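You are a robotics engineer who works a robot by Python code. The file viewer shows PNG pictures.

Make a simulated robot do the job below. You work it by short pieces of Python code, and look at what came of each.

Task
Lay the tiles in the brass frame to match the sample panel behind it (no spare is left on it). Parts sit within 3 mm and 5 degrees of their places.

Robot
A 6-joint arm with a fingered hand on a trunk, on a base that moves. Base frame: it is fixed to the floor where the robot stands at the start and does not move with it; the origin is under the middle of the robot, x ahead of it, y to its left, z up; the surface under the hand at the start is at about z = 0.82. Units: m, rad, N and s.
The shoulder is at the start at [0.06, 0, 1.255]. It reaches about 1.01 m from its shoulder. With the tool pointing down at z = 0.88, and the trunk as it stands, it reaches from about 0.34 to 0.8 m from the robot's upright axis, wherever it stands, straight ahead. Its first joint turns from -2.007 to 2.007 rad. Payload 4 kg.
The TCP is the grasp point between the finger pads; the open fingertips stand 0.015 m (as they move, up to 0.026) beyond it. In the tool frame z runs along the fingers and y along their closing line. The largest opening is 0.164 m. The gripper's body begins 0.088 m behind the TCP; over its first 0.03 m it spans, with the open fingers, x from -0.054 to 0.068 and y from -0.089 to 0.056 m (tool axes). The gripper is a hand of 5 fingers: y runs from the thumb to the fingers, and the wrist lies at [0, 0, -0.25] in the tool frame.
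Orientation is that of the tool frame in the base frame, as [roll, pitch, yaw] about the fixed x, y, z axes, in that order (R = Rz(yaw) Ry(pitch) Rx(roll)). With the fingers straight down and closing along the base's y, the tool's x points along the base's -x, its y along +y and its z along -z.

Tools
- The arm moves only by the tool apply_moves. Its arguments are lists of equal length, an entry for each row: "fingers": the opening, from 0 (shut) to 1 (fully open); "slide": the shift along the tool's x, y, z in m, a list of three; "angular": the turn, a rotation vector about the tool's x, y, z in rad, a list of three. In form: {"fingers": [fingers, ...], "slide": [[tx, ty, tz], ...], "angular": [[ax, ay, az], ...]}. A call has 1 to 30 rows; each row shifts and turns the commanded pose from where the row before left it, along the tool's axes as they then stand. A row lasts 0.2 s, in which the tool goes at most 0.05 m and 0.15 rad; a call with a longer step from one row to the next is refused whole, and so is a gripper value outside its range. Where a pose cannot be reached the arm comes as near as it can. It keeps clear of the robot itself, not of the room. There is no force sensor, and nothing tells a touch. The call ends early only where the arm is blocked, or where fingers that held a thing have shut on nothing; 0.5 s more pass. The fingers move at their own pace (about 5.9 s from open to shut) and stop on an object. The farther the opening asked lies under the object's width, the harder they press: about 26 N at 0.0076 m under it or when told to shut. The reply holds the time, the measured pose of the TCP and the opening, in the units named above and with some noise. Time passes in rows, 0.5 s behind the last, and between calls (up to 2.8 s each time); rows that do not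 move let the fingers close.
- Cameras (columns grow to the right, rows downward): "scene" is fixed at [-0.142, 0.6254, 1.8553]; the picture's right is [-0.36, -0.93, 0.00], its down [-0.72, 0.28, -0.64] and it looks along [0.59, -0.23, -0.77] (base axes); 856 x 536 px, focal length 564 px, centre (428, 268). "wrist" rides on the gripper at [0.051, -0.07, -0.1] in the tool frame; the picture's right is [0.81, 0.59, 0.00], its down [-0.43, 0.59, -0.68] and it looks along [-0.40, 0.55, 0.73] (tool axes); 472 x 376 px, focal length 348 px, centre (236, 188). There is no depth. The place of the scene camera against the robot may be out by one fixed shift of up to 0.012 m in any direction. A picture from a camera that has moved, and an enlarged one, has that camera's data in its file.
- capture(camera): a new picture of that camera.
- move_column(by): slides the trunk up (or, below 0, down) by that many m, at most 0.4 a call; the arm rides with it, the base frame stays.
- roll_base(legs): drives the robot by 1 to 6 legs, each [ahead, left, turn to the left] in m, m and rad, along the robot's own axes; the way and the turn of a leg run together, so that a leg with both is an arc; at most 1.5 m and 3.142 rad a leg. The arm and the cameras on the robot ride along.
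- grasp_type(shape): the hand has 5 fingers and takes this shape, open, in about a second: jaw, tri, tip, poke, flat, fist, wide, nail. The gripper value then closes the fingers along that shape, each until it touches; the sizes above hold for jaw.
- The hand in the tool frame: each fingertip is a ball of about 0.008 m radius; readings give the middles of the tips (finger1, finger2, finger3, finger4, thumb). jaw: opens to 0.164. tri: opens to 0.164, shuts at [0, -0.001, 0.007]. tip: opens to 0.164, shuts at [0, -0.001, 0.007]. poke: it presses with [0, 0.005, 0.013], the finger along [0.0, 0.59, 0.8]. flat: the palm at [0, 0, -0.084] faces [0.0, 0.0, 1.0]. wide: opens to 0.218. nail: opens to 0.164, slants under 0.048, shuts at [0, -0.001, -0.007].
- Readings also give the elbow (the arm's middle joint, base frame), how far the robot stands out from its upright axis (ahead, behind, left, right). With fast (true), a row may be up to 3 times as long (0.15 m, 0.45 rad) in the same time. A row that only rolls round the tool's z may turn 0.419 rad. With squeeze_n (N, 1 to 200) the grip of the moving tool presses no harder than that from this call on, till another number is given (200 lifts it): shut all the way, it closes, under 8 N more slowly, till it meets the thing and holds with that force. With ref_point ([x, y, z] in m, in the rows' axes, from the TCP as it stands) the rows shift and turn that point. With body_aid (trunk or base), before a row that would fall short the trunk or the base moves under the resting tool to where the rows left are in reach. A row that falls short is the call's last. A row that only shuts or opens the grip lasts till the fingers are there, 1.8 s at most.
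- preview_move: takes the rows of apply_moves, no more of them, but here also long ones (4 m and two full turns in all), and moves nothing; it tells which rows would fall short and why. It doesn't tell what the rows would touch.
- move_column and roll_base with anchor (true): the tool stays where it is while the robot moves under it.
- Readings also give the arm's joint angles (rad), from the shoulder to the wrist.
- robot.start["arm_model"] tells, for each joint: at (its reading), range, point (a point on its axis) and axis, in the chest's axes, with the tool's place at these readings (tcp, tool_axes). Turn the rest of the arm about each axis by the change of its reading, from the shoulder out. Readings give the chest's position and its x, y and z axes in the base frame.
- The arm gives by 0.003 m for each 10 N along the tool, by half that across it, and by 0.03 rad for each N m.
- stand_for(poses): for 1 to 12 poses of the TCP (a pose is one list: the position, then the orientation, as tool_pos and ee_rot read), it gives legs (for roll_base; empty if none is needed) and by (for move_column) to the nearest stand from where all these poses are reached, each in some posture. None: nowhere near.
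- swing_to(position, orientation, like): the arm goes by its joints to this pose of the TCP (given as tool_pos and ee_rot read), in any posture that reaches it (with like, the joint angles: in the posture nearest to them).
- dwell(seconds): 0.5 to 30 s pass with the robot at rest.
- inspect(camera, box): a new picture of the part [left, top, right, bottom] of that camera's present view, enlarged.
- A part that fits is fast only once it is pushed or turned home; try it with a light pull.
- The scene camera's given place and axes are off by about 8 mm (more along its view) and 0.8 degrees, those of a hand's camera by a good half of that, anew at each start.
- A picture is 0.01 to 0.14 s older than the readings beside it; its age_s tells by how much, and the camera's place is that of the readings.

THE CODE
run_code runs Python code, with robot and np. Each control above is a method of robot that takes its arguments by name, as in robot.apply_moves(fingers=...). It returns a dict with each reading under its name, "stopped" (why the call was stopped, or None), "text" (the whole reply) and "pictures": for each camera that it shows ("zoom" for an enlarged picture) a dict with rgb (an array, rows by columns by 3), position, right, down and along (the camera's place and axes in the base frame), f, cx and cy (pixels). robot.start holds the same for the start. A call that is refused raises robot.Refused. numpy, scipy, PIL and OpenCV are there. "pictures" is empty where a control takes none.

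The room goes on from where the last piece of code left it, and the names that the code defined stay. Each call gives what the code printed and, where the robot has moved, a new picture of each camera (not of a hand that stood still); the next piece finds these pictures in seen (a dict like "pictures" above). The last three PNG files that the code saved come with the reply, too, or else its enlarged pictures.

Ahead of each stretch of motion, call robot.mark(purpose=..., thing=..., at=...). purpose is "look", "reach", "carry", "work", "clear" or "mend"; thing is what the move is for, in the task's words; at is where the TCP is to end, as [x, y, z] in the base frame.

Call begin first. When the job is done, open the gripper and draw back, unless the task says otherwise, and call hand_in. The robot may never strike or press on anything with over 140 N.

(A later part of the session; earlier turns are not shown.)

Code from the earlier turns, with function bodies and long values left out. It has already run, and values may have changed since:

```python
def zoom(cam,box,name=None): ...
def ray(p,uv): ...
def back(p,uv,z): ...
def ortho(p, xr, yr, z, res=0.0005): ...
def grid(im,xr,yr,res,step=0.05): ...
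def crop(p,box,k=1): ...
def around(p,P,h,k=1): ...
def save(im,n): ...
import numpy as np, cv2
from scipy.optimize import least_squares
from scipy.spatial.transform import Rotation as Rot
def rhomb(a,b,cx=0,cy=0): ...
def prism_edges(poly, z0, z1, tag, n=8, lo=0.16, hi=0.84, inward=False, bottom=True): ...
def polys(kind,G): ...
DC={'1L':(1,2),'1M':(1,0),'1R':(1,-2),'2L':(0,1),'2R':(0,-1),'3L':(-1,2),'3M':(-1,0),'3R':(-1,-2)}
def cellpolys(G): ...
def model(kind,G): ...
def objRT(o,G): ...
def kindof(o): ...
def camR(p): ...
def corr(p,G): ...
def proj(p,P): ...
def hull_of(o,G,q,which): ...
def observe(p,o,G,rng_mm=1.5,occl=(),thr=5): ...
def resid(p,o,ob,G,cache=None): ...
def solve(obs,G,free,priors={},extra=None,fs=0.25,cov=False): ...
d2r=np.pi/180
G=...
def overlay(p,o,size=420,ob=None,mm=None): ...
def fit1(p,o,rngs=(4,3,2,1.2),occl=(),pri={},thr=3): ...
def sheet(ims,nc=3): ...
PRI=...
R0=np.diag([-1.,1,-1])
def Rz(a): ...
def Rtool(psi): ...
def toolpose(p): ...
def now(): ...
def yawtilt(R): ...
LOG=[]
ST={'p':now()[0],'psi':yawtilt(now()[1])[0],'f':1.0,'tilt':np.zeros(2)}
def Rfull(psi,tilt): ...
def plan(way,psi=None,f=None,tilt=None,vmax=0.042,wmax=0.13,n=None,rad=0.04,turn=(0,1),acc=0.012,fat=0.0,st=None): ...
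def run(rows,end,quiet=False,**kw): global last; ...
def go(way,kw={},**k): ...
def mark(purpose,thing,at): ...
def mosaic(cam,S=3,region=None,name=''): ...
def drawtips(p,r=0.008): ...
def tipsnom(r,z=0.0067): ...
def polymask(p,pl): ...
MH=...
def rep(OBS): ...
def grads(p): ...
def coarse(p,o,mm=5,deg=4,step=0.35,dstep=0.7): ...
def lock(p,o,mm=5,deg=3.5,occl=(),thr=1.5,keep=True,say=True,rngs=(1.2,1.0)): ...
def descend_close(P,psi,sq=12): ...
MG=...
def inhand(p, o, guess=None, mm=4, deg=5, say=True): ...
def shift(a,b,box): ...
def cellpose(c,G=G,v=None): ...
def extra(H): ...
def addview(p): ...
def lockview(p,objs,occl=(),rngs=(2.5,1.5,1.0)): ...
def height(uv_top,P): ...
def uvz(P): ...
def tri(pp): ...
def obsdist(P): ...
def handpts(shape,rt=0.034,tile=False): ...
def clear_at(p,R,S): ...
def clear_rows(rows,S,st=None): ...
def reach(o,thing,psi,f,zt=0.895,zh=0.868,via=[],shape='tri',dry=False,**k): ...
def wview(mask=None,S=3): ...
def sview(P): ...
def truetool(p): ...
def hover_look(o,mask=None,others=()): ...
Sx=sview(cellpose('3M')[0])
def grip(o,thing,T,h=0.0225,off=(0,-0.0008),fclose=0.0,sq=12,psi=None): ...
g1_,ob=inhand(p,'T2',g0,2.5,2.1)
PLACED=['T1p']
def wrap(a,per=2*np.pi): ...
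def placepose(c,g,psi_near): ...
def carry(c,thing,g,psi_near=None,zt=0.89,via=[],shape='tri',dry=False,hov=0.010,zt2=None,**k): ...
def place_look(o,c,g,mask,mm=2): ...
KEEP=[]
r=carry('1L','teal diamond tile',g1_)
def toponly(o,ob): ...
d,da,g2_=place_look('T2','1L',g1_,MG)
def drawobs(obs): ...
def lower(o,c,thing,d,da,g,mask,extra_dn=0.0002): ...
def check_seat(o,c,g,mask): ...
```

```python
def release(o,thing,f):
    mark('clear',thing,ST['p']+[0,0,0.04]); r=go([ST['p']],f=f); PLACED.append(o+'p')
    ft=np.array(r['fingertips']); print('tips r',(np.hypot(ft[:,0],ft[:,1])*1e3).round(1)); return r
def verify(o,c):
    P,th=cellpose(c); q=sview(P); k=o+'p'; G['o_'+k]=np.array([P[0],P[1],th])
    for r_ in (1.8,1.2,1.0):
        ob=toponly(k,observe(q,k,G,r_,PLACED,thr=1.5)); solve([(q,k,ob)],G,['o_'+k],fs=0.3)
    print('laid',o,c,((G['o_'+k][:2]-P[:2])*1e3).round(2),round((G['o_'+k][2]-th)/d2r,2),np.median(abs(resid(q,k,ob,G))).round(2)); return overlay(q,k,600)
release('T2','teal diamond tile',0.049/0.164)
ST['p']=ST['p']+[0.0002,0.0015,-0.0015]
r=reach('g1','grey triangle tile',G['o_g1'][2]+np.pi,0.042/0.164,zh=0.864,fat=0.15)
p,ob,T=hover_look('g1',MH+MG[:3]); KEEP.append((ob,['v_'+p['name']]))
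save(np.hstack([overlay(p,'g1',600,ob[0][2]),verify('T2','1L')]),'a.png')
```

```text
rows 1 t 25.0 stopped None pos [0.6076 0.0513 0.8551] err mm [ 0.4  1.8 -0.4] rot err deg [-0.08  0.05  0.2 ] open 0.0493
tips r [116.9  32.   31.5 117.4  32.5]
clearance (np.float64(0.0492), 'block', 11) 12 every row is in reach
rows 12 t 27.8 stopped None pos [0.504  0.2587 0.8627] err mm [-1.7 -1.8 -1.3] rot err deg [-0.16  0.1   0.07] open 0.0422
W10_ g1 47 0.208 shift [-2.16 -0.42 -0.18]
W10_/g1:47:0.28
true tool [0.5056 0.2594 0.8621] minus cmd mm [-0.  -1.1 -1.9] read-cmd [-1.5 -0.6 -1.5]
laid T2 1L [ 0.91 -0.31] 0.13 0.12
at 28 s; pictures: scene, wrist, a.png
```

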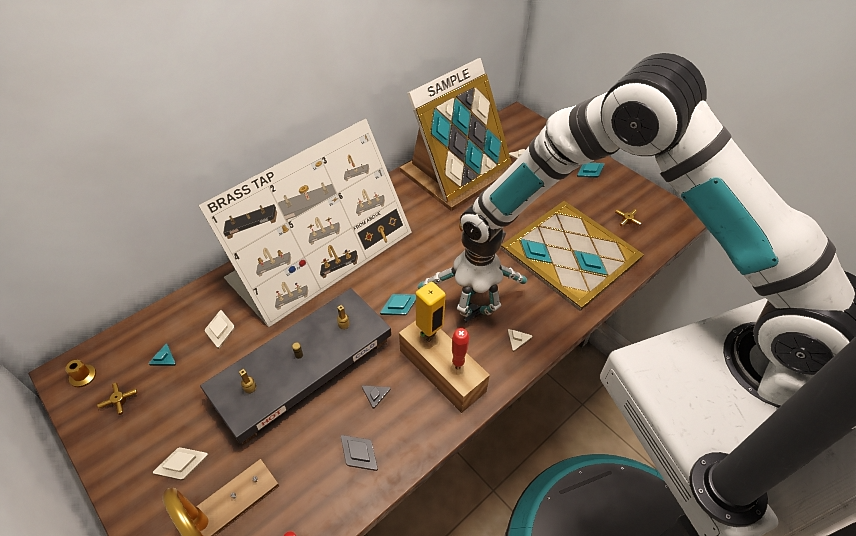

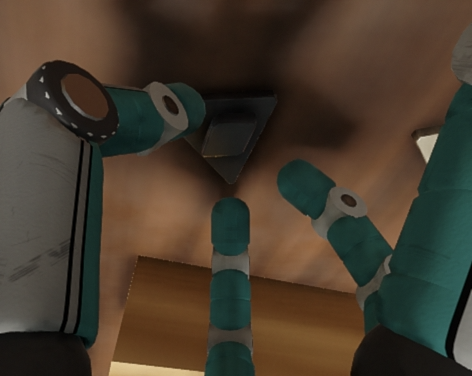

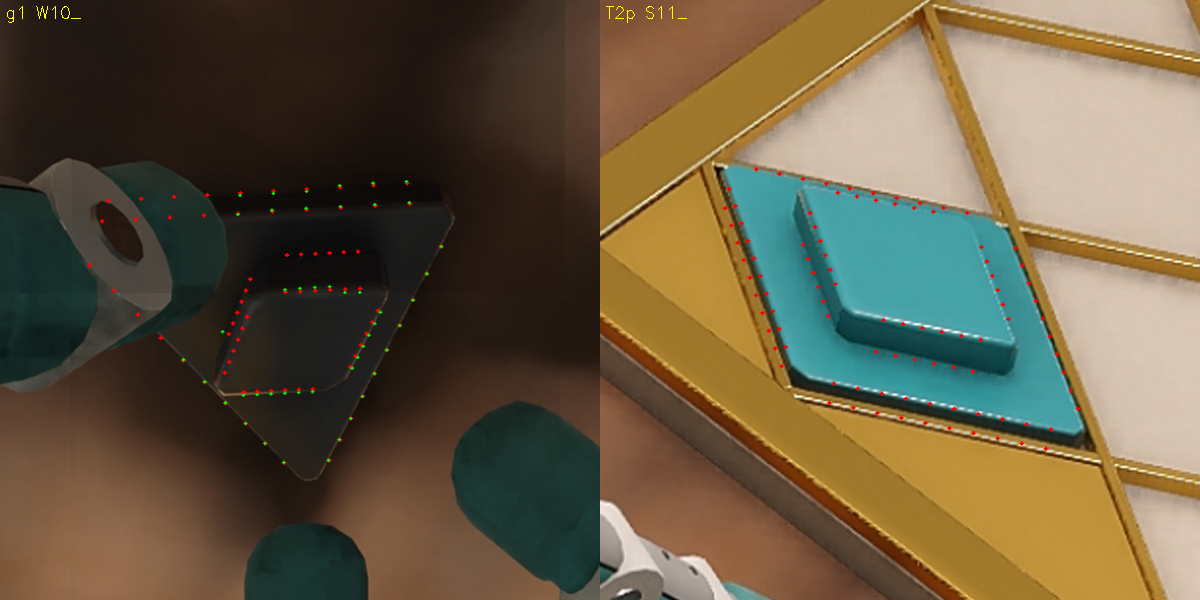

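```python
g0=grip('g1','grey triangle tile',T,h=0.0225,off=(0,-0.0004),fclose=0.008/0.164)
p=wview(); save(p['rgb'],'a.png')
```

```text
rows 5 t 30.6 stopped None pos [0.5051 0.261  0.8445] err mm [-0.9  0.6  1.4] rot err deg [-0.17  0.09  0.04] open 0.0201
tips r [109.7  14.9  15.6 110.   14.2] z [-4.   5.7  5.4 -5.   5.1] [0.5047, 0.2615, 0.8446]
at 31 s; pictures: scene, wrist, a.png
```

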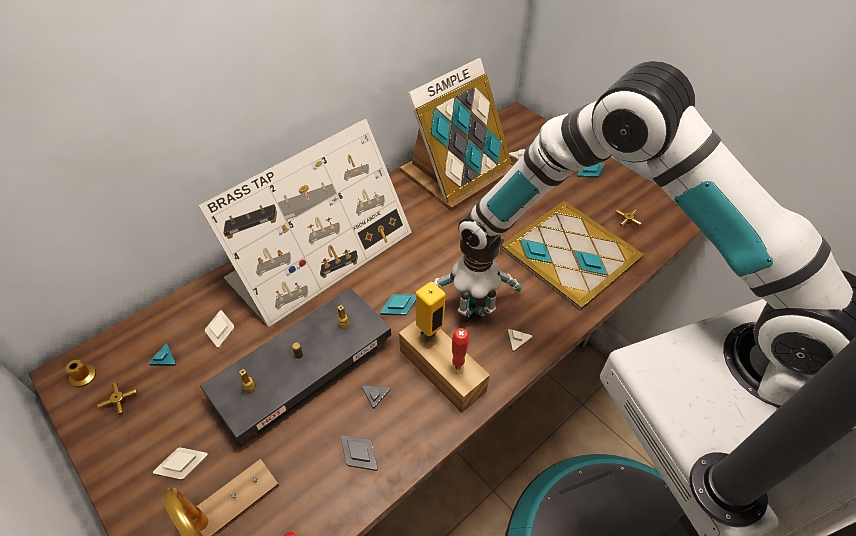

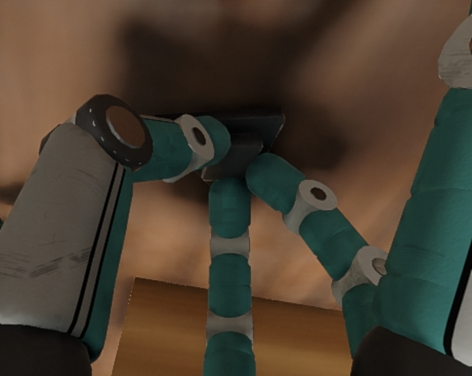

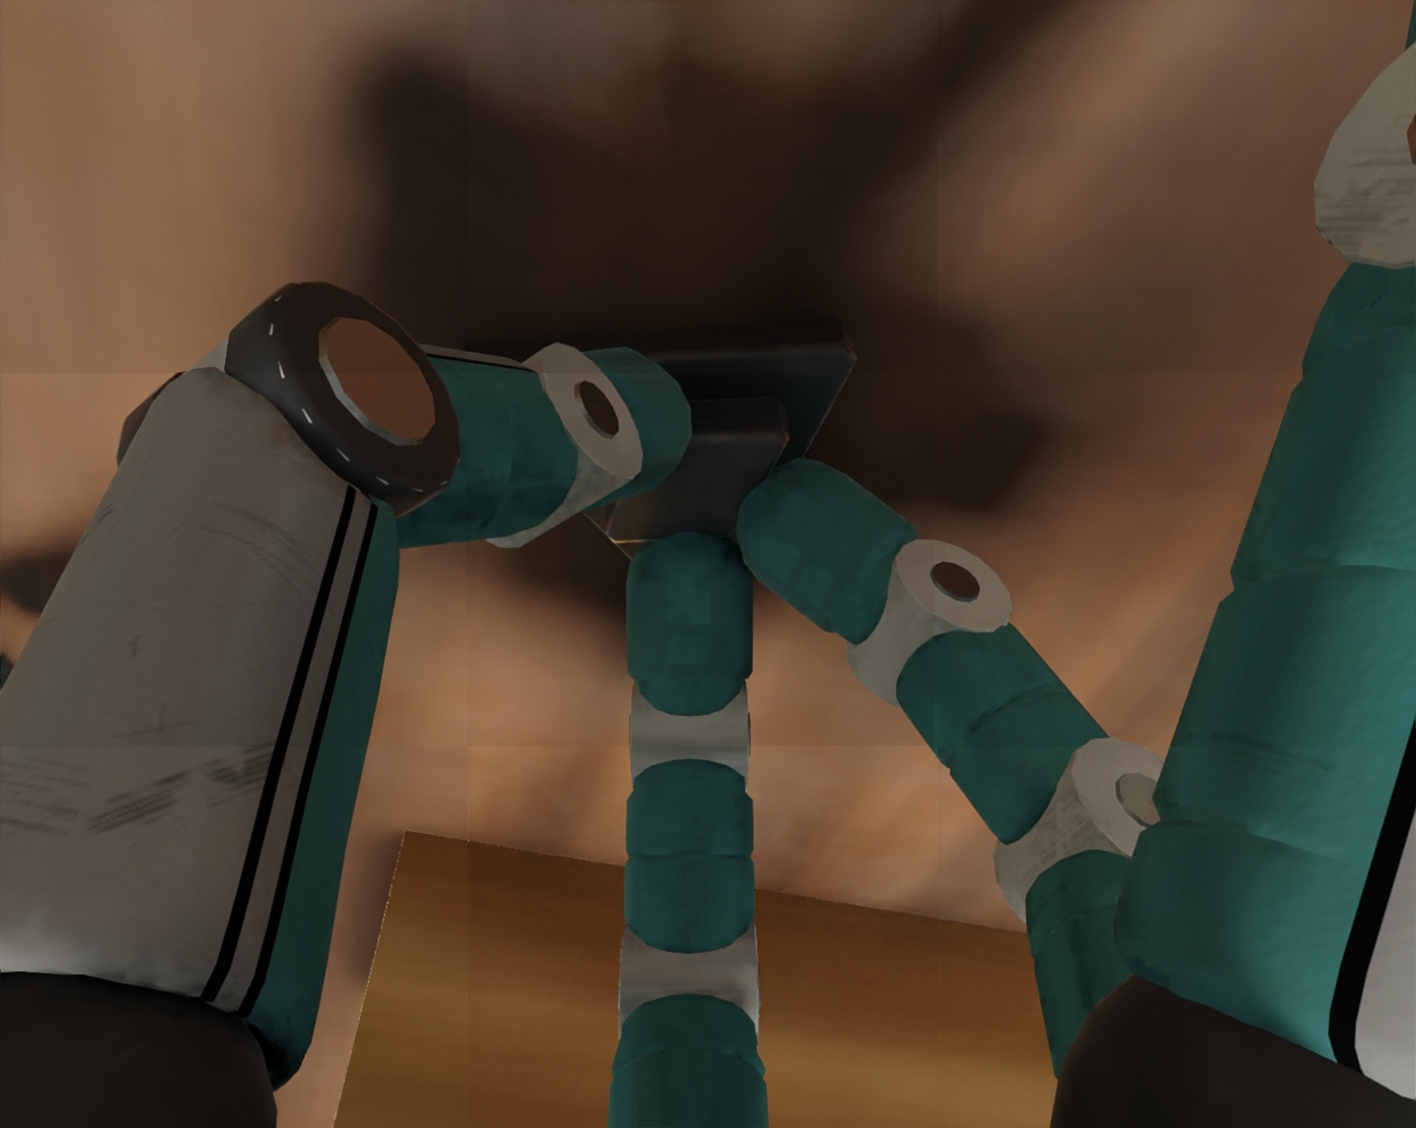

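```python
MT=[[(0,620),(110,420),(215,330),(290,270),(350,272),(425,335),(560,335),(640,340),(692,385),(699,440),(655,497),(585,522),(520,560),(410,560),(405,720),(335,1060),(290,1128),(0,1128)],
    [(618,570),(650,527),(725,523),(762,570),(780,1128),(600,1128)],[(728,510),(795,450),(830,455),(1010,570),(1100,730),(1180,760),(1100,1000),(990,900),(835,670),(735,575)],
    [(1416,0),(1260,0),(1235,120),(1160,230),(1190,340),(1130,620),(1000,870),(1030,1128),(1416,1128)]]
p['mask']=polymask(p,MT)
g1_,ob=inhand(p,'g1',(g0[0],g0[1]+[0,0,0.0012]),2.5,4.2)
for i in (1,2,4): print((g1_[0].T@(np.array(last['fingertips'][i])-g1_[1])*1e3).round(1))
q=sview(ST['p'])
def bright(im,g=0.6): return (255*(im/255.)**g).astype(np.uint8)
save(bright(np.hstack([overlay(p,'g1h',700,ob),overlay(q,'g1h',700)])),'a.png')
```

```text
in hand g1 27 0.189 T mm [ 0.82  0.34 23.39] rot [  -0.26    0.89 -178.94] world [ 0.5046  0.2602 -1.8265  0.8211 -0.0054  0.0124]
[  7.4 -12.   17.8]
[-10.9 -11.8  17.8]
[ 0.2 14.5 18.4]
at 31 s; pictures: a.png
```

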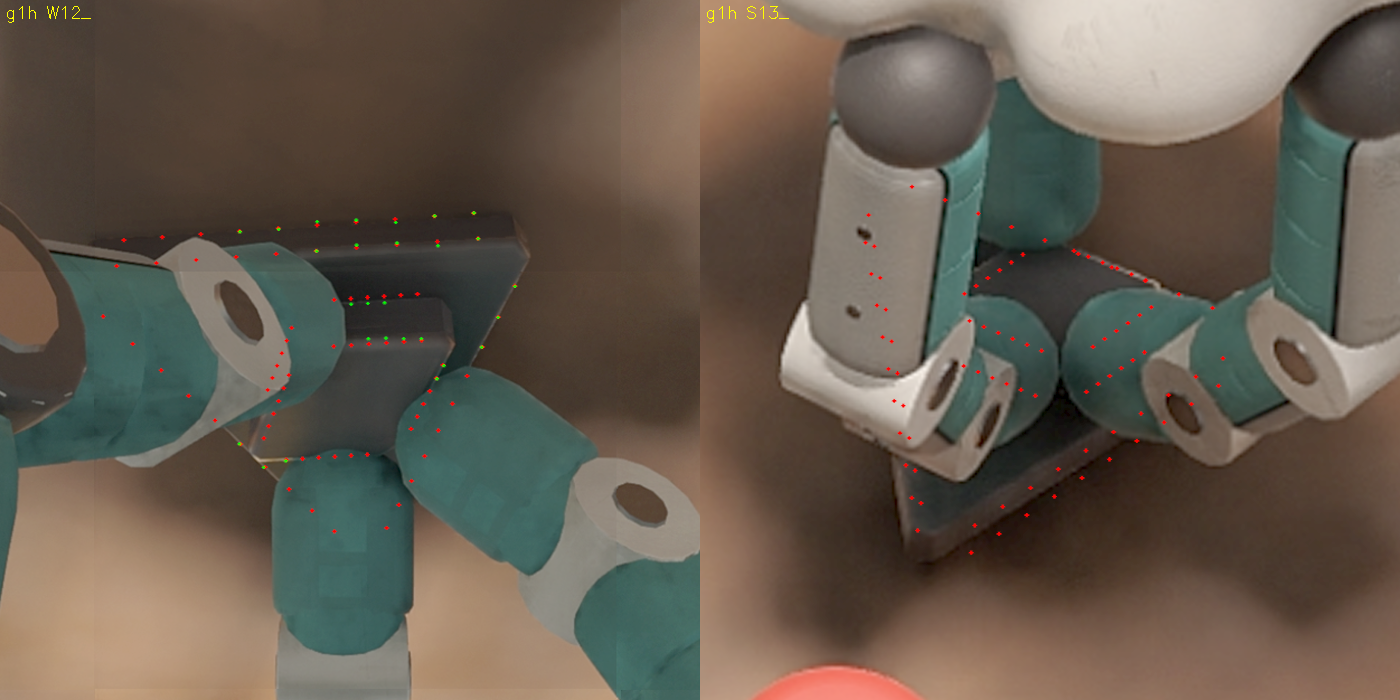

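```python
r=carry('0R','grey triangle tile',g1_,acc=0.007); print(r['fingertips'])
d,da,g2_=place_look('g1','0R',g1_,MT); print(last['tool_pos'],ST['p'])
save(bright(drawobs(KEEP[-1][0])[:850],0.8),'b.png')
```

```text
clearance (np.float64(0.0474), 'block', 0) 20 psi 19.76916572473943 every row is in reach
rows 20 t 34.9 stopped None pos [ 0.6734 -0.0352  0.8654] err mm [-0.2 -0.3  0.5] rot err deg [ 0.03 -0.22  0.28] open 0.0178
[[0.0898, -0.0294, 0.0045], [0.0072, 0.0094, 0.004], [-0.0066, 0.0083, 0.0038], [-0.09, -0.029, 0.0054], [0.0005, -0.0095, 0.0033]]
in hand g1 32 0.216 T mm [ 4.28 -1.75 23.31] rot [   0.21    1.11 -179.82] world [ 0.67   -0.0383 -2.7886  0.8421  0.0044  0.0232]
W14_/F:38:0.14
W14_/F:38:0.10 W14_/T2p:4:0.44
wrist only d [  1.77   4.01 -11.22] 0.67
S15_ g1h 39 0.263 shift [ 2.54  0.07 -2.29  0.38  0.99  0.44]
W14_/g1h:32:0.11 S15_/g1h:40:0.37
both d [ -0.62   4.5  -11.27] 1.08 tilt [0.19 2.52] tool-cmd [ 0.6 -0.9  1.2]
[0.6746, -0.0346, 0.8656] [ 0.6736 -0.0349  0.8649]
at 35 s; pictures: scene, wrist, a.png, b.png
```

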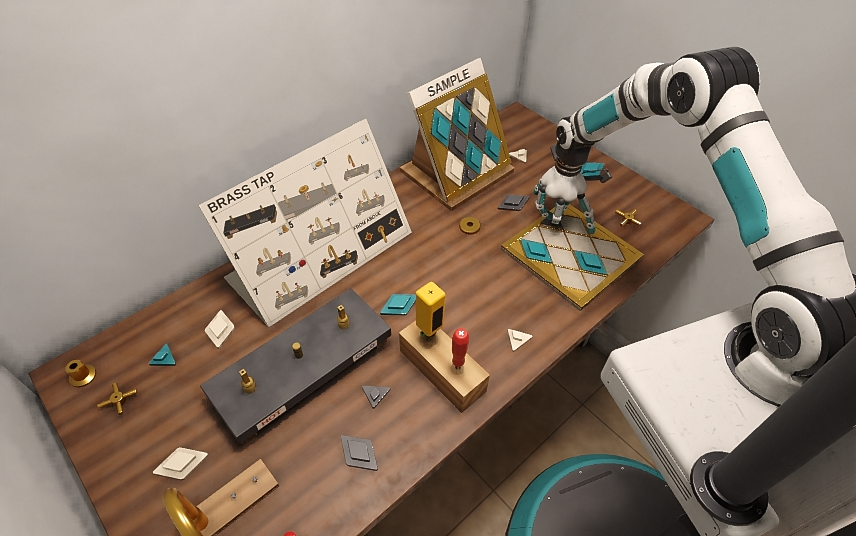

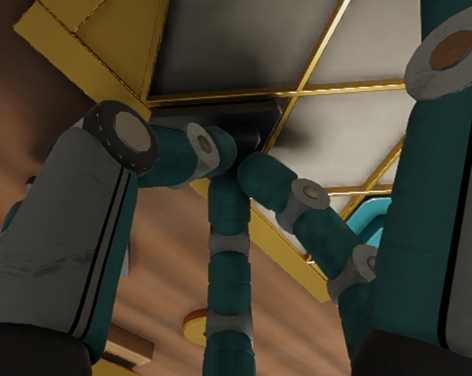

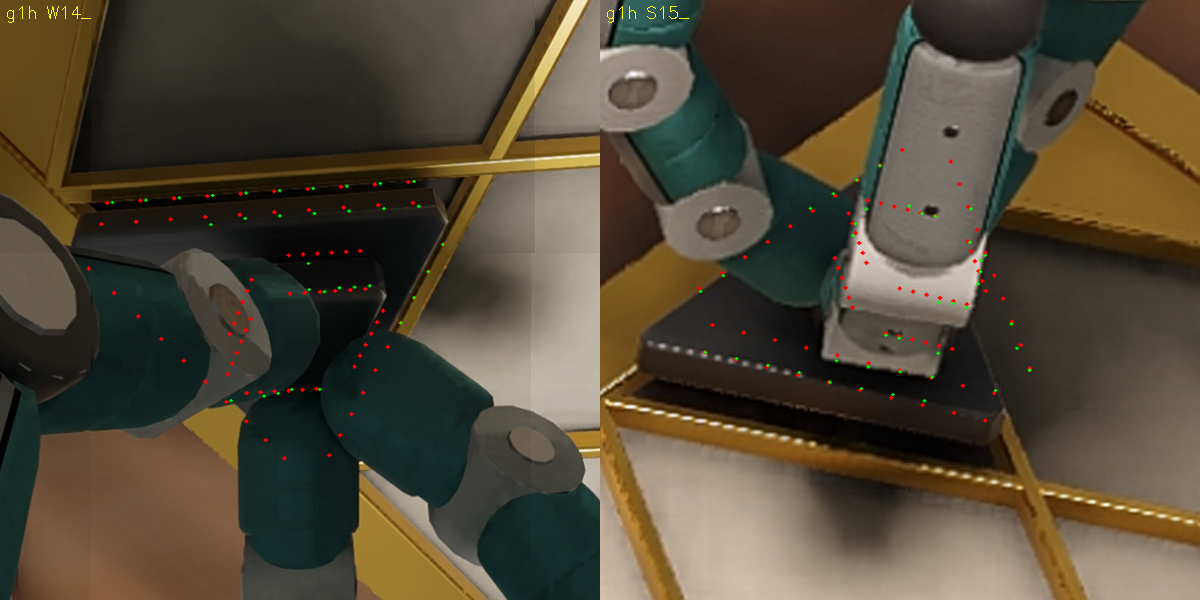

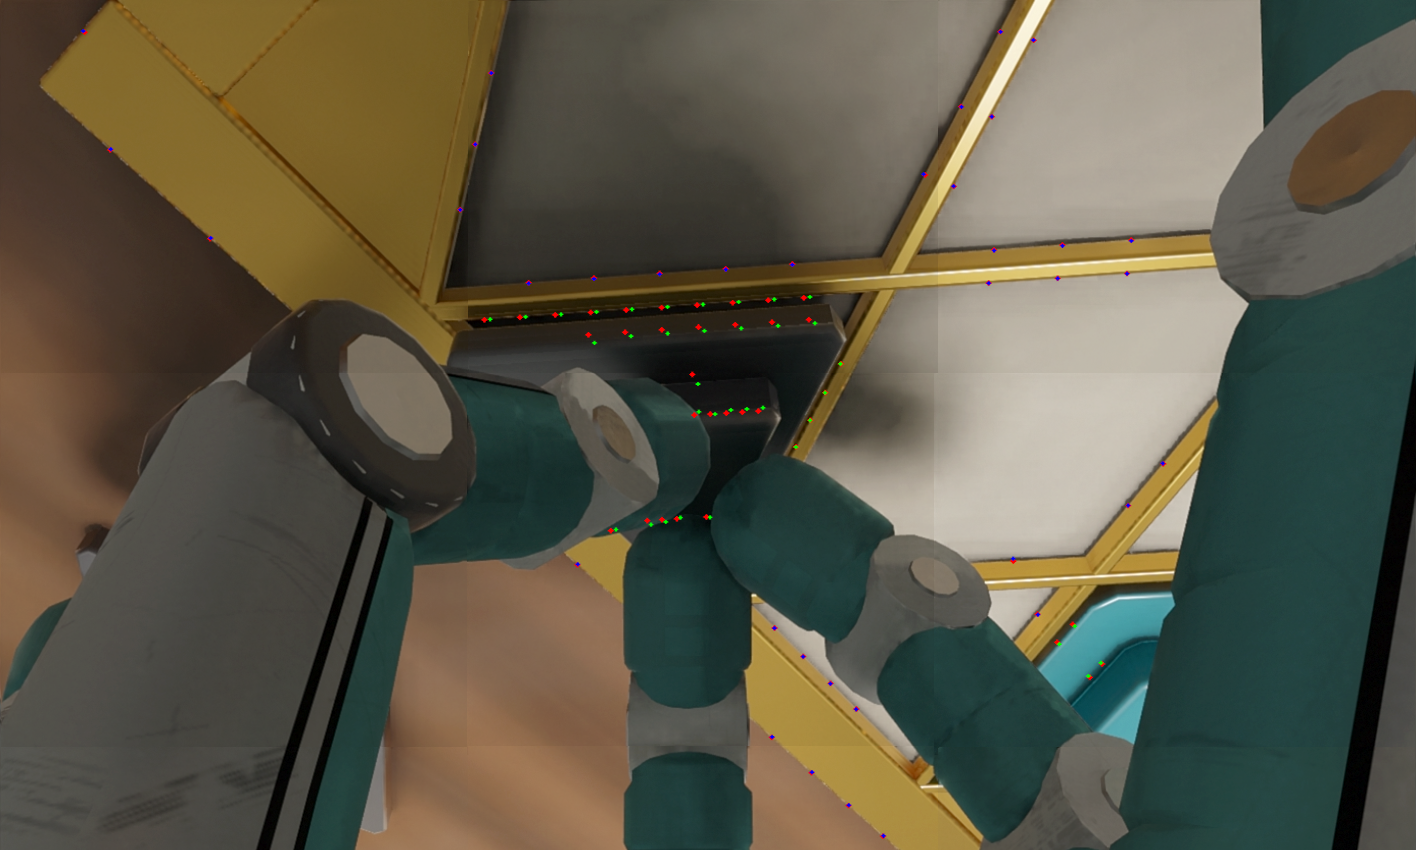

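```python
ob_,keys_=KEEP.pop(); p=ob_[-2][0]; q=ob_[-1][0]
MT2=[[(0,620),(130,420),(235,345),(305,288),(370,292),(445,360),(580,360),(665,370),(712,415),(718,470),(690,510),(610,542),(540,580),(425,575),(405,720),(335,1060),(290,1128),(0,1128)],
    [(615,560),(650,510),(725,505),(762,570),(780,1128),(600,1128)],[(703,510),(765,446),(810,450),(1010,570),(1100,730),(1180,760),(1100,1000),(970,900),(815,670),(715,575)],MT[3]]
p['mask']=polymask(p,MT2)
def score(p,o,H):
    q=corr(p,H); E=model(kindof(o),H); gx,gy=grads(p); R,T=objRT(o,H)
    P=E[:,:3]@R.T+T; t=E[:,3:6]@R.T; n=E[:,6:9]@R.T; w=q['position']-P; face=(n*w).sum(1)/np.linalg.norm(w,axis=1)
    vis=np.where(E[:,9]>0,face>0.06,True); uv=proj(q,P); Hh,Ww=p['rgb'].shape[:2]
    if p.get('mask') is not None: vis&=~p['mask'][np.clip(uv[:,1],0,Hh-1).astype(int),np.clip(uv[:,0],0,Ww-1).astype(int)]
    return vis
# corner by corner: the apex (top, chamfer middle) in both views
R,T=objRT('g1h',G); qq=corr(q,G); hh=qq['f']*0.045/((T-qq['position'])@qq['along']); u,v=proj(qq,T+[0,0,0.005]); kk=600/(2*hh)
toS=lambda x:(np.array(x)-[900,300])/kk+[u,v]
A=tri([(corr(p,G),(838,328)),(qq,toS((998,415)))]); print('apex top',A,'model',T+R@[0.0255,0,0.006])
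G['o_g1h'][[0,1,3]]+=A-(T+R@[0.0255,0,0.006]); G['o_g1h'][4:]=0
q['mask']=polymask(q,[[toS(x) for x in [(600,0),(690,250),(790,310),(818,312),(820,365),(942,382),(985,260),(1060,100),(1100,0)]]])
v0=G['o_g1h'].copy()
for r_ in (2.5,2,1.2,1.0):
    new=[(a,'g1h',observe(a,'g1h',G,r_,thr=1.0)) for a in (p,q)]; solve(new,G,['o_g1h'],{'o_g1h':(v0,np.array([.003,.003,.05,.003,.1,.1]))},fs=max(.3,r_/3))
rep(new); P,th=cellpose('0R'); v=G['o_g1h']; d=P-v[[0,1,3]]; da=wrap(th-v[2]); print(d*1e3,da/d2r,v[4:]/d2r)
save(bright(np.hstack([overlay(a,b,700,x) for a,b,x in new]),0.7),'a.png')
```

```text
apex top [ 0.6511 -0.0449  0.8425] model [ 0.6491 -0.0481  0.8477]
W14_/g1h:25:0.33 S15_/g1h:23:0.15
[-1.6156  1.3242 -4.3281] 2.712782854913702 [-1.7962 -2.2274]
at 35 s; pictures: a.png
```

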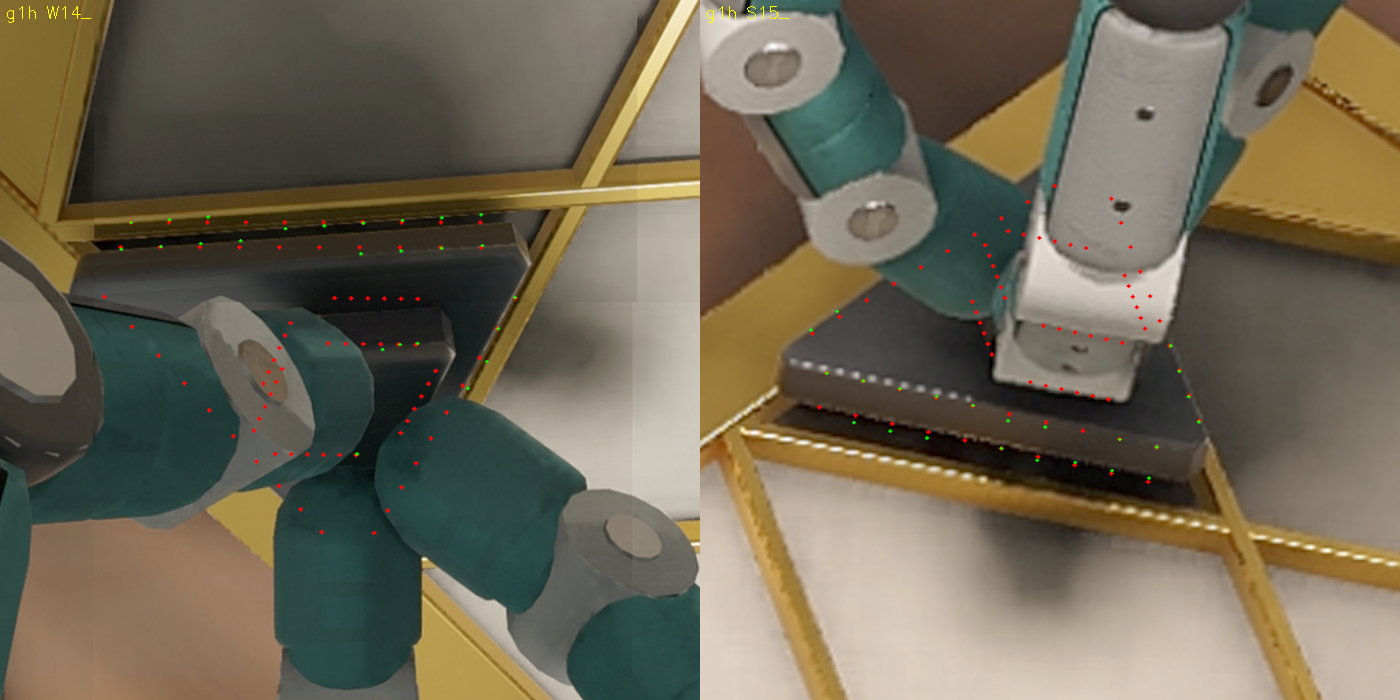

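```python
cw=crop(p,[420,260,900,580],2.5); cs=around(corr(q,G),T,95,5); cs={**q,'rgb':cs['rgb'],'f':cs['f'],'cx':cs['cx'],'cy':cs['cy']}
save(bright(cw['rgb'],0.6),'a.png'); save(bright(cs['rgb'],0.6),'b.png')
```

```text
at 35 s; pictures: a.png, b.png
```

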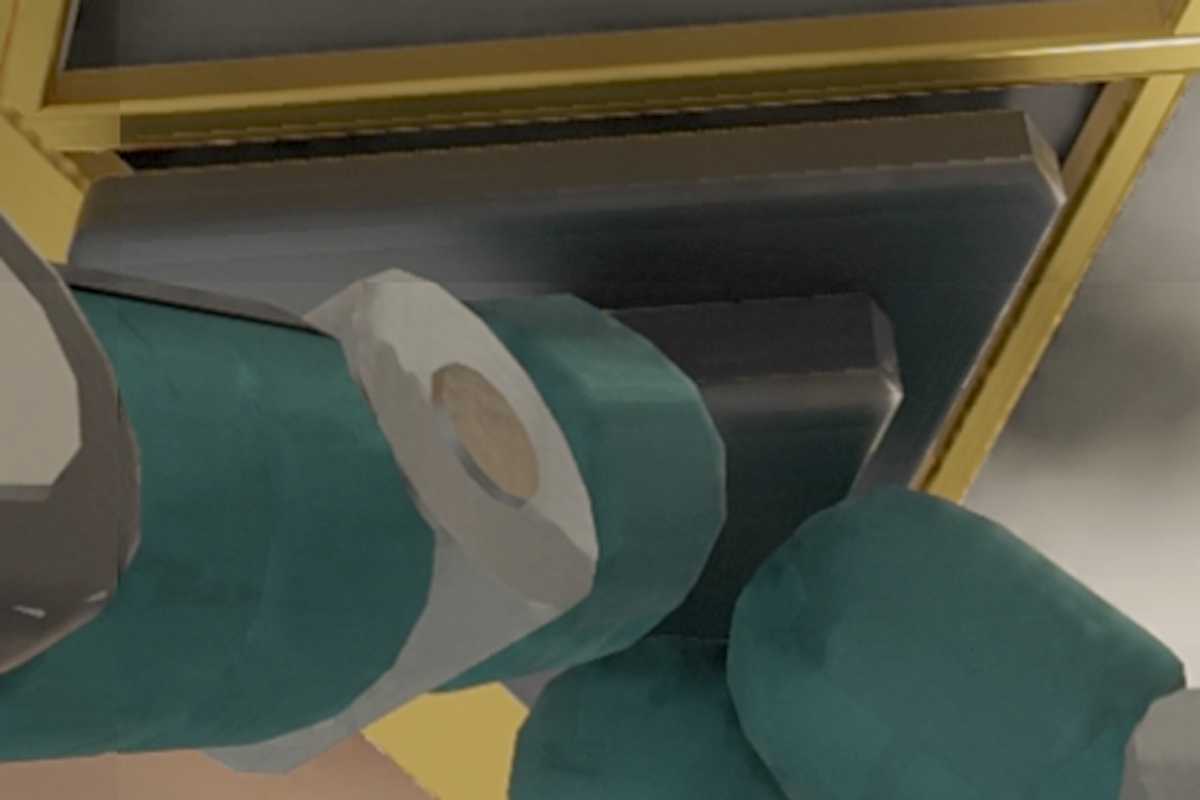

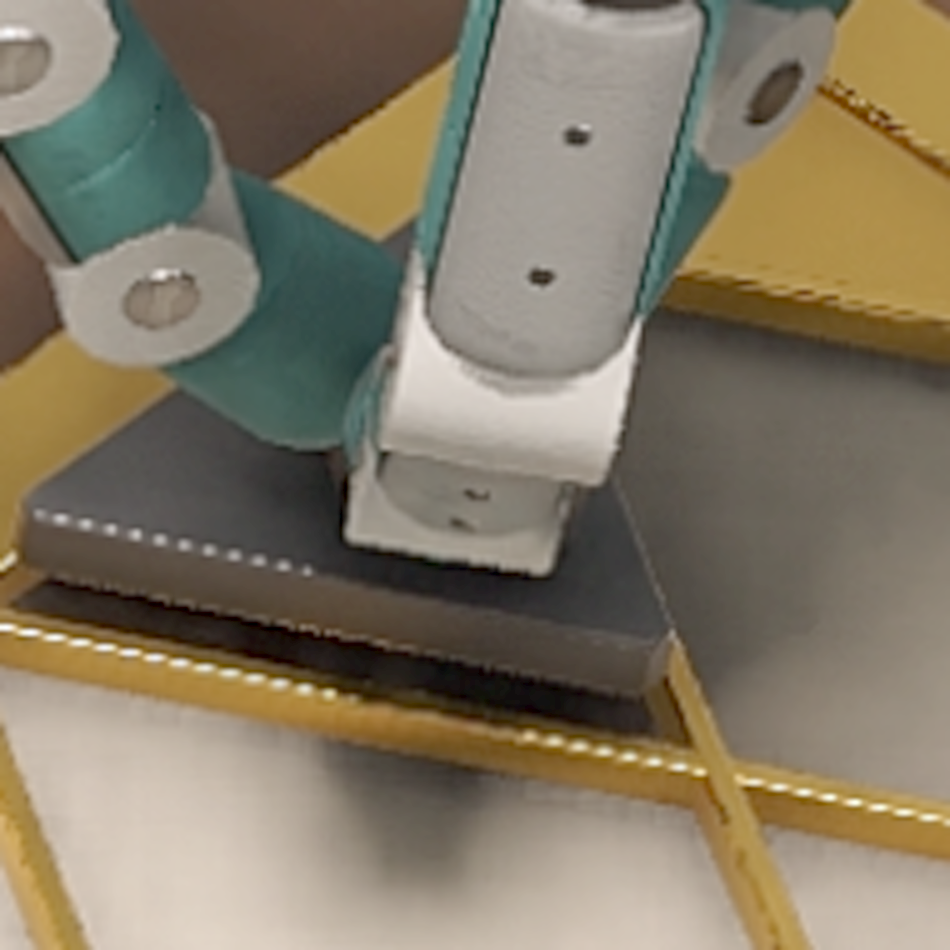

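```python
def linefit(o,L,sg=(.003,.003,.05,.003,.1,.1)):
    pl,bo=polys(kindof(o),G); hp,hb=G['gH']; v0=G['o_'+o].copy()
    def f(v):
        H=dict(G); H['o_'+o]=v; R,T=objRT(o,H); out=[]
        for pic,part,e,top,pts in L:
            pp=(pl,bo)[part]; z=[[0,hp],[hp,hp+hb]][part][top]; qq=corr(pic,G)
            a_,b_=proj(qq,np.array([[*pp[e],z],[*pp[(e+1)%len(pp)],z]])@R.T+T); t=(b_-a_)/np.linalg.norm(b_-a_)
            out+=list((np.array(pts)-a_)@[-t[1],t[0]]*((T-qq['position'])@qq['along'])/qq['f']*1e3/0.25)
        return np.r_[out,(v-v0)/sg]
    s_=least_squares(f,v0,x_scale=1e-3); G['o_'+o]=s_.x; print('res mm',(s_.fun[:-6]*0.25).round(2),'sd',np.sqrt(np.diag(np.linalg.inv(s_.jac.T@s_.jac)))*1e3)
L=[(cw,0,0,0,[(140,174),(600,141),(1020,110)]),(cw,0,2,1,[(1062,205),(965,395),(918,485)]),(cw,0,1,1,[(503,684),(528,708)]),(cw,1,0,0,[(620,310),(865,293)]),(cw,1,3,1,[(900,402),(850,494)]),
   (cs,0,2,0,[(50,578),(350,640),(630,696)]),(cs,0,1,1,[(30,492),(168,394),(388,243),(415,222)]),(cs,0,0,1,[(617,480),(674,630)])]
linefit('g1h',L); v=G['o_g1h']; d=P-v[[0,1,3]]; da=wrap(th-v[2]); print(d*1e3,da/d2r,v[4:]/d2r)
def gaps(c,o,d=np.zeros(3),da=0):
    v=G['o_'+o]; pl,_=polys(kindof(o),G); W=np.c_[pl,np.zeros(len(pl))]@Rz(v[2]+da).T+[v[0]+d[0]-G['o_F'][0],v[1]+d[1]-G['o_F'][1],0]; W=(W@Rz(G['o_F'][2]))[:,:2]
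    cp=cellpolys(G)[c]; t=np.roll(cp,-1,0)-cp; t/=np.linalg.norm(t,axis=1)[:,None]
    return np.array([((W-a)@[-b[1],b[0]]).min() for a,b in zip(cp,t)])*1e3
print(gaps('0R','g1h'),gaps('0R','g1h',d,da),gaps('3M','T1p'))
save(bright(np.hstack([overlay(a,'g1h',600) for a in (p,q)]),0.7),'a.png')
```

```text
res mm [-0.08  0.02  0.16 -0.37 -0.03  0.08 -0.    0.02 -0.25 -0.12  0.13 -0.    0.12  0.09 -0.1   0.18  0.14 -0.29 -0.17  0.2  -0.06] sd [ 0.1239  0.1655  6.564   0.1332 13.6783  7.6691]
[-1.9929  0.8553 -6.1568] 0.569442213443816 [1.3147 0.5398]
[ 0.1239 -0.9246  2.8584] [0.8943 0.9385 0.8943] [1.1146 1.0235 0.5579 0.533 ]
at 35 s; pictures: a.png
```

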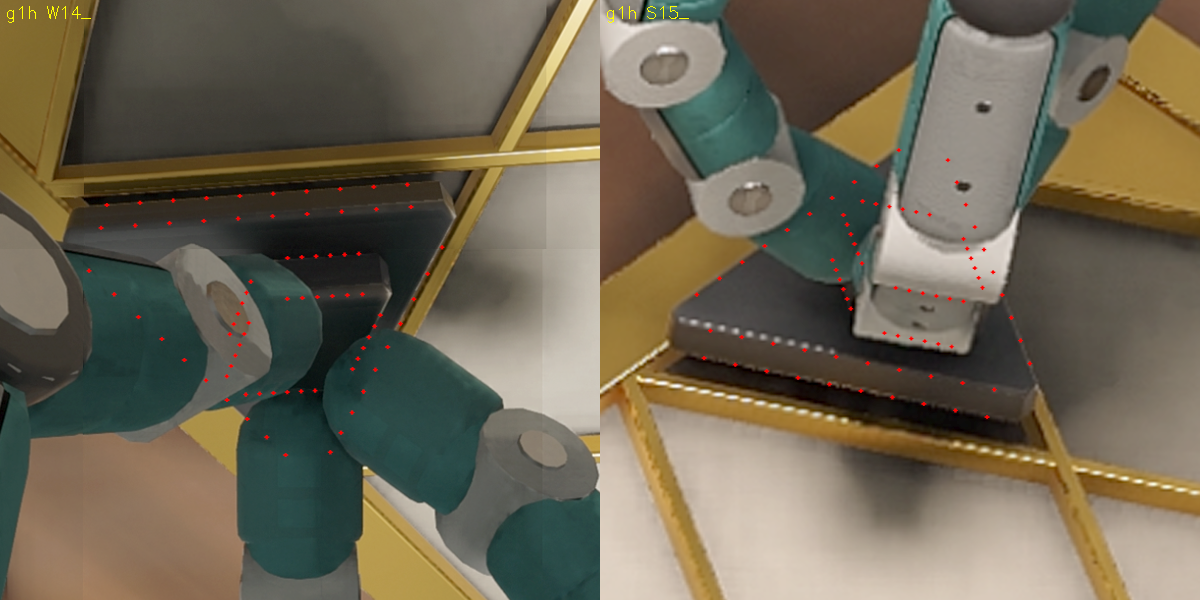

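```python
def gfrom(p,o):
    T,R=truetool(p); Rw,Tw=objRT(o,G); return R.T@Rw,R.T@(Tw-T)
g2_=gfrom(p,'g1h'); print(g2_[1])
e=lower('g1','0R','grey triangle tile',d,da,g2_,MT2,extra_dn=-0.0002); print(last['fingertips'])
```

```text
[-0.0003 -0.0001  0.0284]
rows 3 t 35.7 stopped None pos [ 0.6723 -0.0333  0.861 ] err mm [0.6 0.8 2. ] rot err deg [ 0.09 -0.15  0.12] open 0.0178
[0.6729, -0.0341, 0.8602]
W16_/F:39:0.10 W16_/T2p:2:0.39
by hand pose: tile - cell [-0.33  0.74  1.16] -0.07
seen: tile - cell [-0.35  0.36  1.39] 0.59 tilt [1.35 2.62]
[[0.0898, -0.0294, 0.0045], [0.0072, 0.0094, 0.004], [-0.0066, 0.0083, 0.0038], [-0.09, -0.029, 0.0054], [0.0005, -0.0095, 0.0033]]
at 36 s; pictures: scene, wrist, a.png
```

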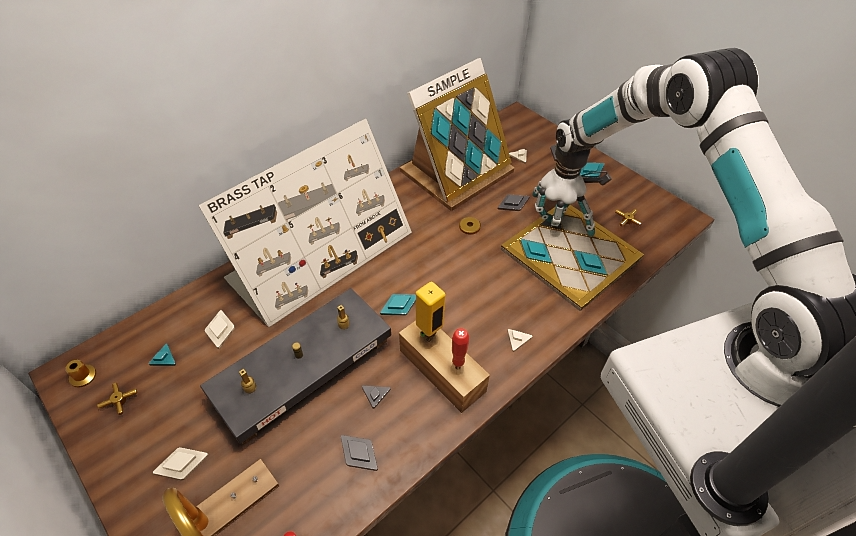

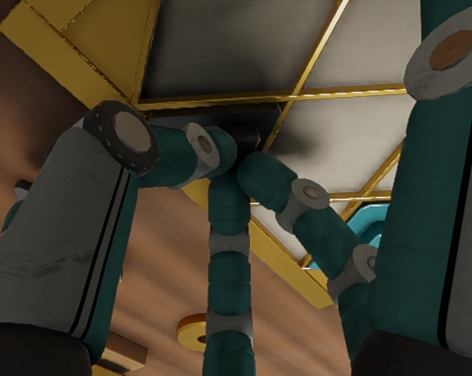

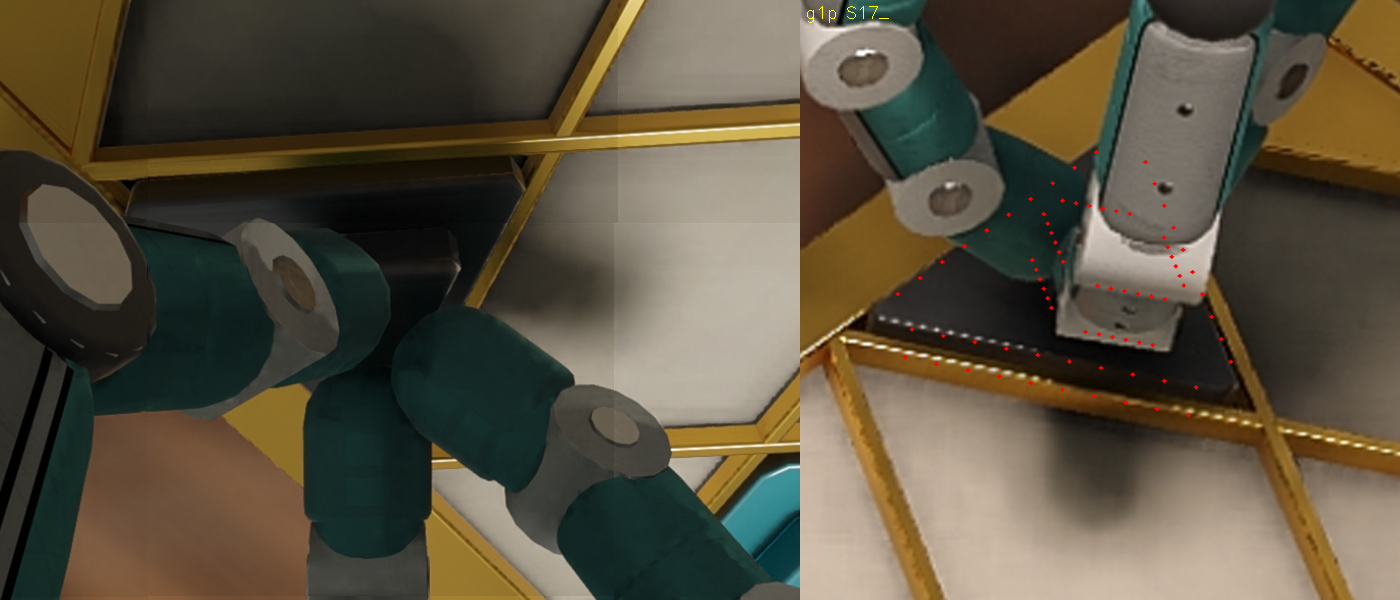

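```python
def chamf(pp,cut):
    out=[]
    for i in range(len(pp)):
        a,b,c=pp[i-1],pp[i],pp[(i+1)%len(pp)]
        out+=[b+(a-b)/np.linalg.norm(a-b)*cut,b+(c-b)/np.linalg.norm(c-b)*cut]
    return (np.array(out)*1e3).astype(np.float32)
def contact_r(kind,c,angs):
    pl,bo=polys(kind,G); pl=chamf(pl,0.0045); bo=chamf(bo,0.002); out=[]
    for a in angs:
        e=np.array([np.cos(a),np.sin(a)]); t=np.array([-e[1],e[0]])
        for r in np.arange(60,5,-0.1):
            x=c+e*r
            if cv2.pointPolygonTest(bo,tuple(map(float,x)),True)>-7.7 or any(cv2.pointPolygonTest(pl,tuple(map(float,x-e*0.9+t*w)),False)>0 for w in (-3,0,3)): break
        out.append(r)
    return np.array(out)
def grasp_centre(kind,thumb):
    angs=np.array([0,144,-144])*d2r+thumb; c=np.zeros(2)
    for i in range(12):
        r=contact_r(kind,c,angs); c+=0.7*np.linalg.solve(np.c_[np.cos(angs),np.sin(angs),np.ones(3)],r)[:2]
    return c*1e-3,contact_r(kind,c,angs)
for k,a in (('T',-57.4),('T',180),('D',-90),('D',57.4),('D',0)): print(k,a,grasp_centre(k,a*d2r))
GC={}
def reach(o,thing,psi,f,zt=0.895,zh=0.862,via=[],shape='tri',dry=False,zt0=None,**k):
    x,y,th=G['o_'+o]; p0=ST['p']
    if o not in GC or dry: GC[o]=grasp_centre(kindof(o),psi-np.pi/2-th)[0]
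    x,y=np.array([x,y])+Rz(th)[:2,:2]@GC[o]
    rows,end=plan([[p0[0],p0[1],zt0 or zt]]*(p0[2]<(zt0 or zt)-0.005).item()+via+[[x,y,zt],[x,y,zh]],psi=psi,f=f,**{'turn':(0.08,0.92),'fat':0.06,'rad':0.04,**k})
    c=clear_rows(rows,handpts(shape,0.008+0.082*max(f,ST['f']))); print('clearance',c,len(rows['slide']),'at grasp',clear_at(np.array([x,y,0.842]),Rtool(psi),handpts(shape,0.008+0.082*f)),robot.preview_move(**{k:v[:30] for k,v in rows.items()})['text'].split('\n')[0])
    if dry: GC.pop(o); return
    assert c[0]>0.004
    mark('reach',thing,[x,y,0.842]); return run(rows,end)
def grip(o,thing,T,h=0.0217,fclose=0.0,sq=10):
    x,y,th=G['o_'+o]; P=np.array([x,y,G['z0'][0]+h])+Rz(th)@[*GC[o],0]
    ST['p']=T.copy(); mark('reach',thing,P)
    rows,end=plan([P],acc=0.006)
    rows['fingers'].append(fclose); rows['slide'].append([0,0,0]); rows['angular'].append([0,0,0]); end['f']=fclose
    r=run(rows,end,squeeze_n=sq); ft=np.array(r['fingertips']); print('tips r',(np.hypot(ft[:,0],ft[:,1])*1e3).round(1),'z',ft[:,2]*1e3,r['tool_pos'])
    R=Rfull(ST['psi'],ST['tilt']); return (R.T@Rz(th),R.T@(np.array([x,y,G['z0'][0]])-P))
release('g1','grey triangle tile',0.026/0.164)
ST['p']=(np.array(last['tool_pos'])+LOG[-1][1])/2
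r=reach('w1','white triangle tile',G['o_w1'][2]+32.6*d2r,0.034/0.164)
p,ob,T=hover_look('w1',MG[:3]+MT[:1]); KEEP.append((ob,['v_'+p['name']]))
save(np.hstack([overlay(p,'w1',600,ob[0][2]),verify('g1','0R')]),'a.png')
```

```text
T -57.4 (array([-0.0038,  0.0023]), array([19.8, 19.8, 19.8]))
T 180 (array([-0.002,  0.   ]), array([19.2, 19.3, 19.3]))
D -90 (array([-0.    , -0.0013]), array([29.4, 29.4, 29.4]))
D 57.4 (array([-0.0085,  0.0009]), array([31.9, 31.9, 31.9]))
D 0 (array([0.0103, 0.    ]), array([37.2, 37.2, 37.2]))
rows 1 t 36.5 stopped None pos [ 0.6722 -0.0333  0.8614] err mm [0.6 0.8 2.4] rot err deg [ 0.09 -0.18  0.11] open 0.0249
tips r [116.5  19.8  19.8 116.9  20.9]
clearance (np.float64(0.0655), 'block', 13) 14 at grasp (np.float64(0.0638), 'block') every row is in reach
rows 14 t 39.8 stopped None pos [0.3985 0.2005 0.8622] err mm [-3.3 -1.6  0.2] rot err deg [-0.24  0.04  0.06] open 0.0336
W18_ w1 35 0.161 shift [-2.08 -1.14 -0.34]
W18_/w1:34:0.16
true tool [0.4005 0.2013 0.8623] minus cmd mm [-1.3 -0.7  0.3] read-cmd [-1.7 -0.7 -0.4]
numpy/_core/fromnumeric.py:3860: RuntimeWarning: Mean of empty slice.
  return _methods._mean(a, axis=axis, dtype=dtype,
numpy/_core/_methods.py:144: RuntimeWarning: invalid value encountered in scalar divide
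  ret = ret.dtype.type(ret / rcount)
laid g1 0R [-1.68 -0.51] -0.0 nan
at 40 s; pictures: scene, wrist, a.png
```

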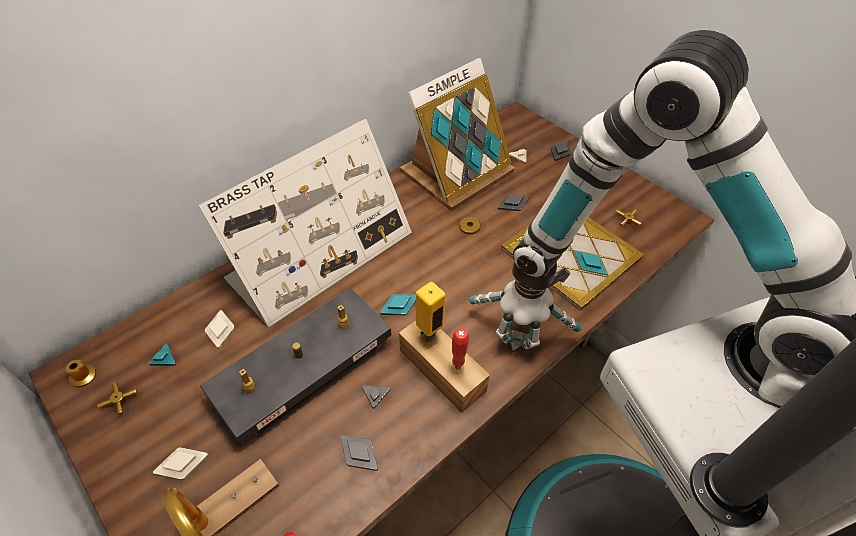

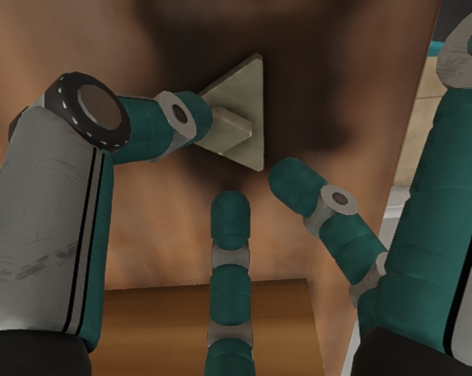

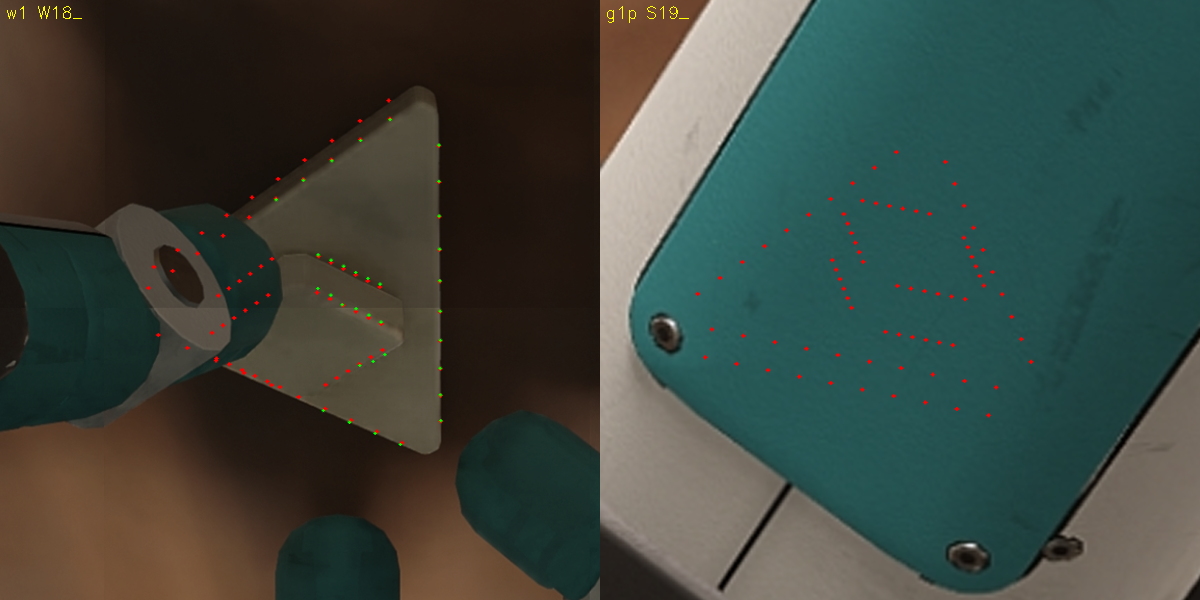

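```python
P,th=cellpose('0R'); G['o_g1p']=np.array([P[0],P[1],th])
g0=grip('w1','white triangle tile',(T+ST['p'])/2,h=0.0213,fclose=0.015/0.164,sq=9)
p=wview(); save(p['rgb'][:900],'a.png')
```

```text
rows 5 t 42.1 stopped None pos [0.401  0.202  0.8411] err mm [-0.9 -0.  -0.8] rot err deg [-0.22  0.02  0.01] open 0.0252
tips r [103.9  21.4  20.7 104.9  17.7] z [-0.7  7.   6.3 -0.1  5.7] [0.401, 0.2024, 0.8409]
at 42 s; pictures: scene, wrist, a.png
```

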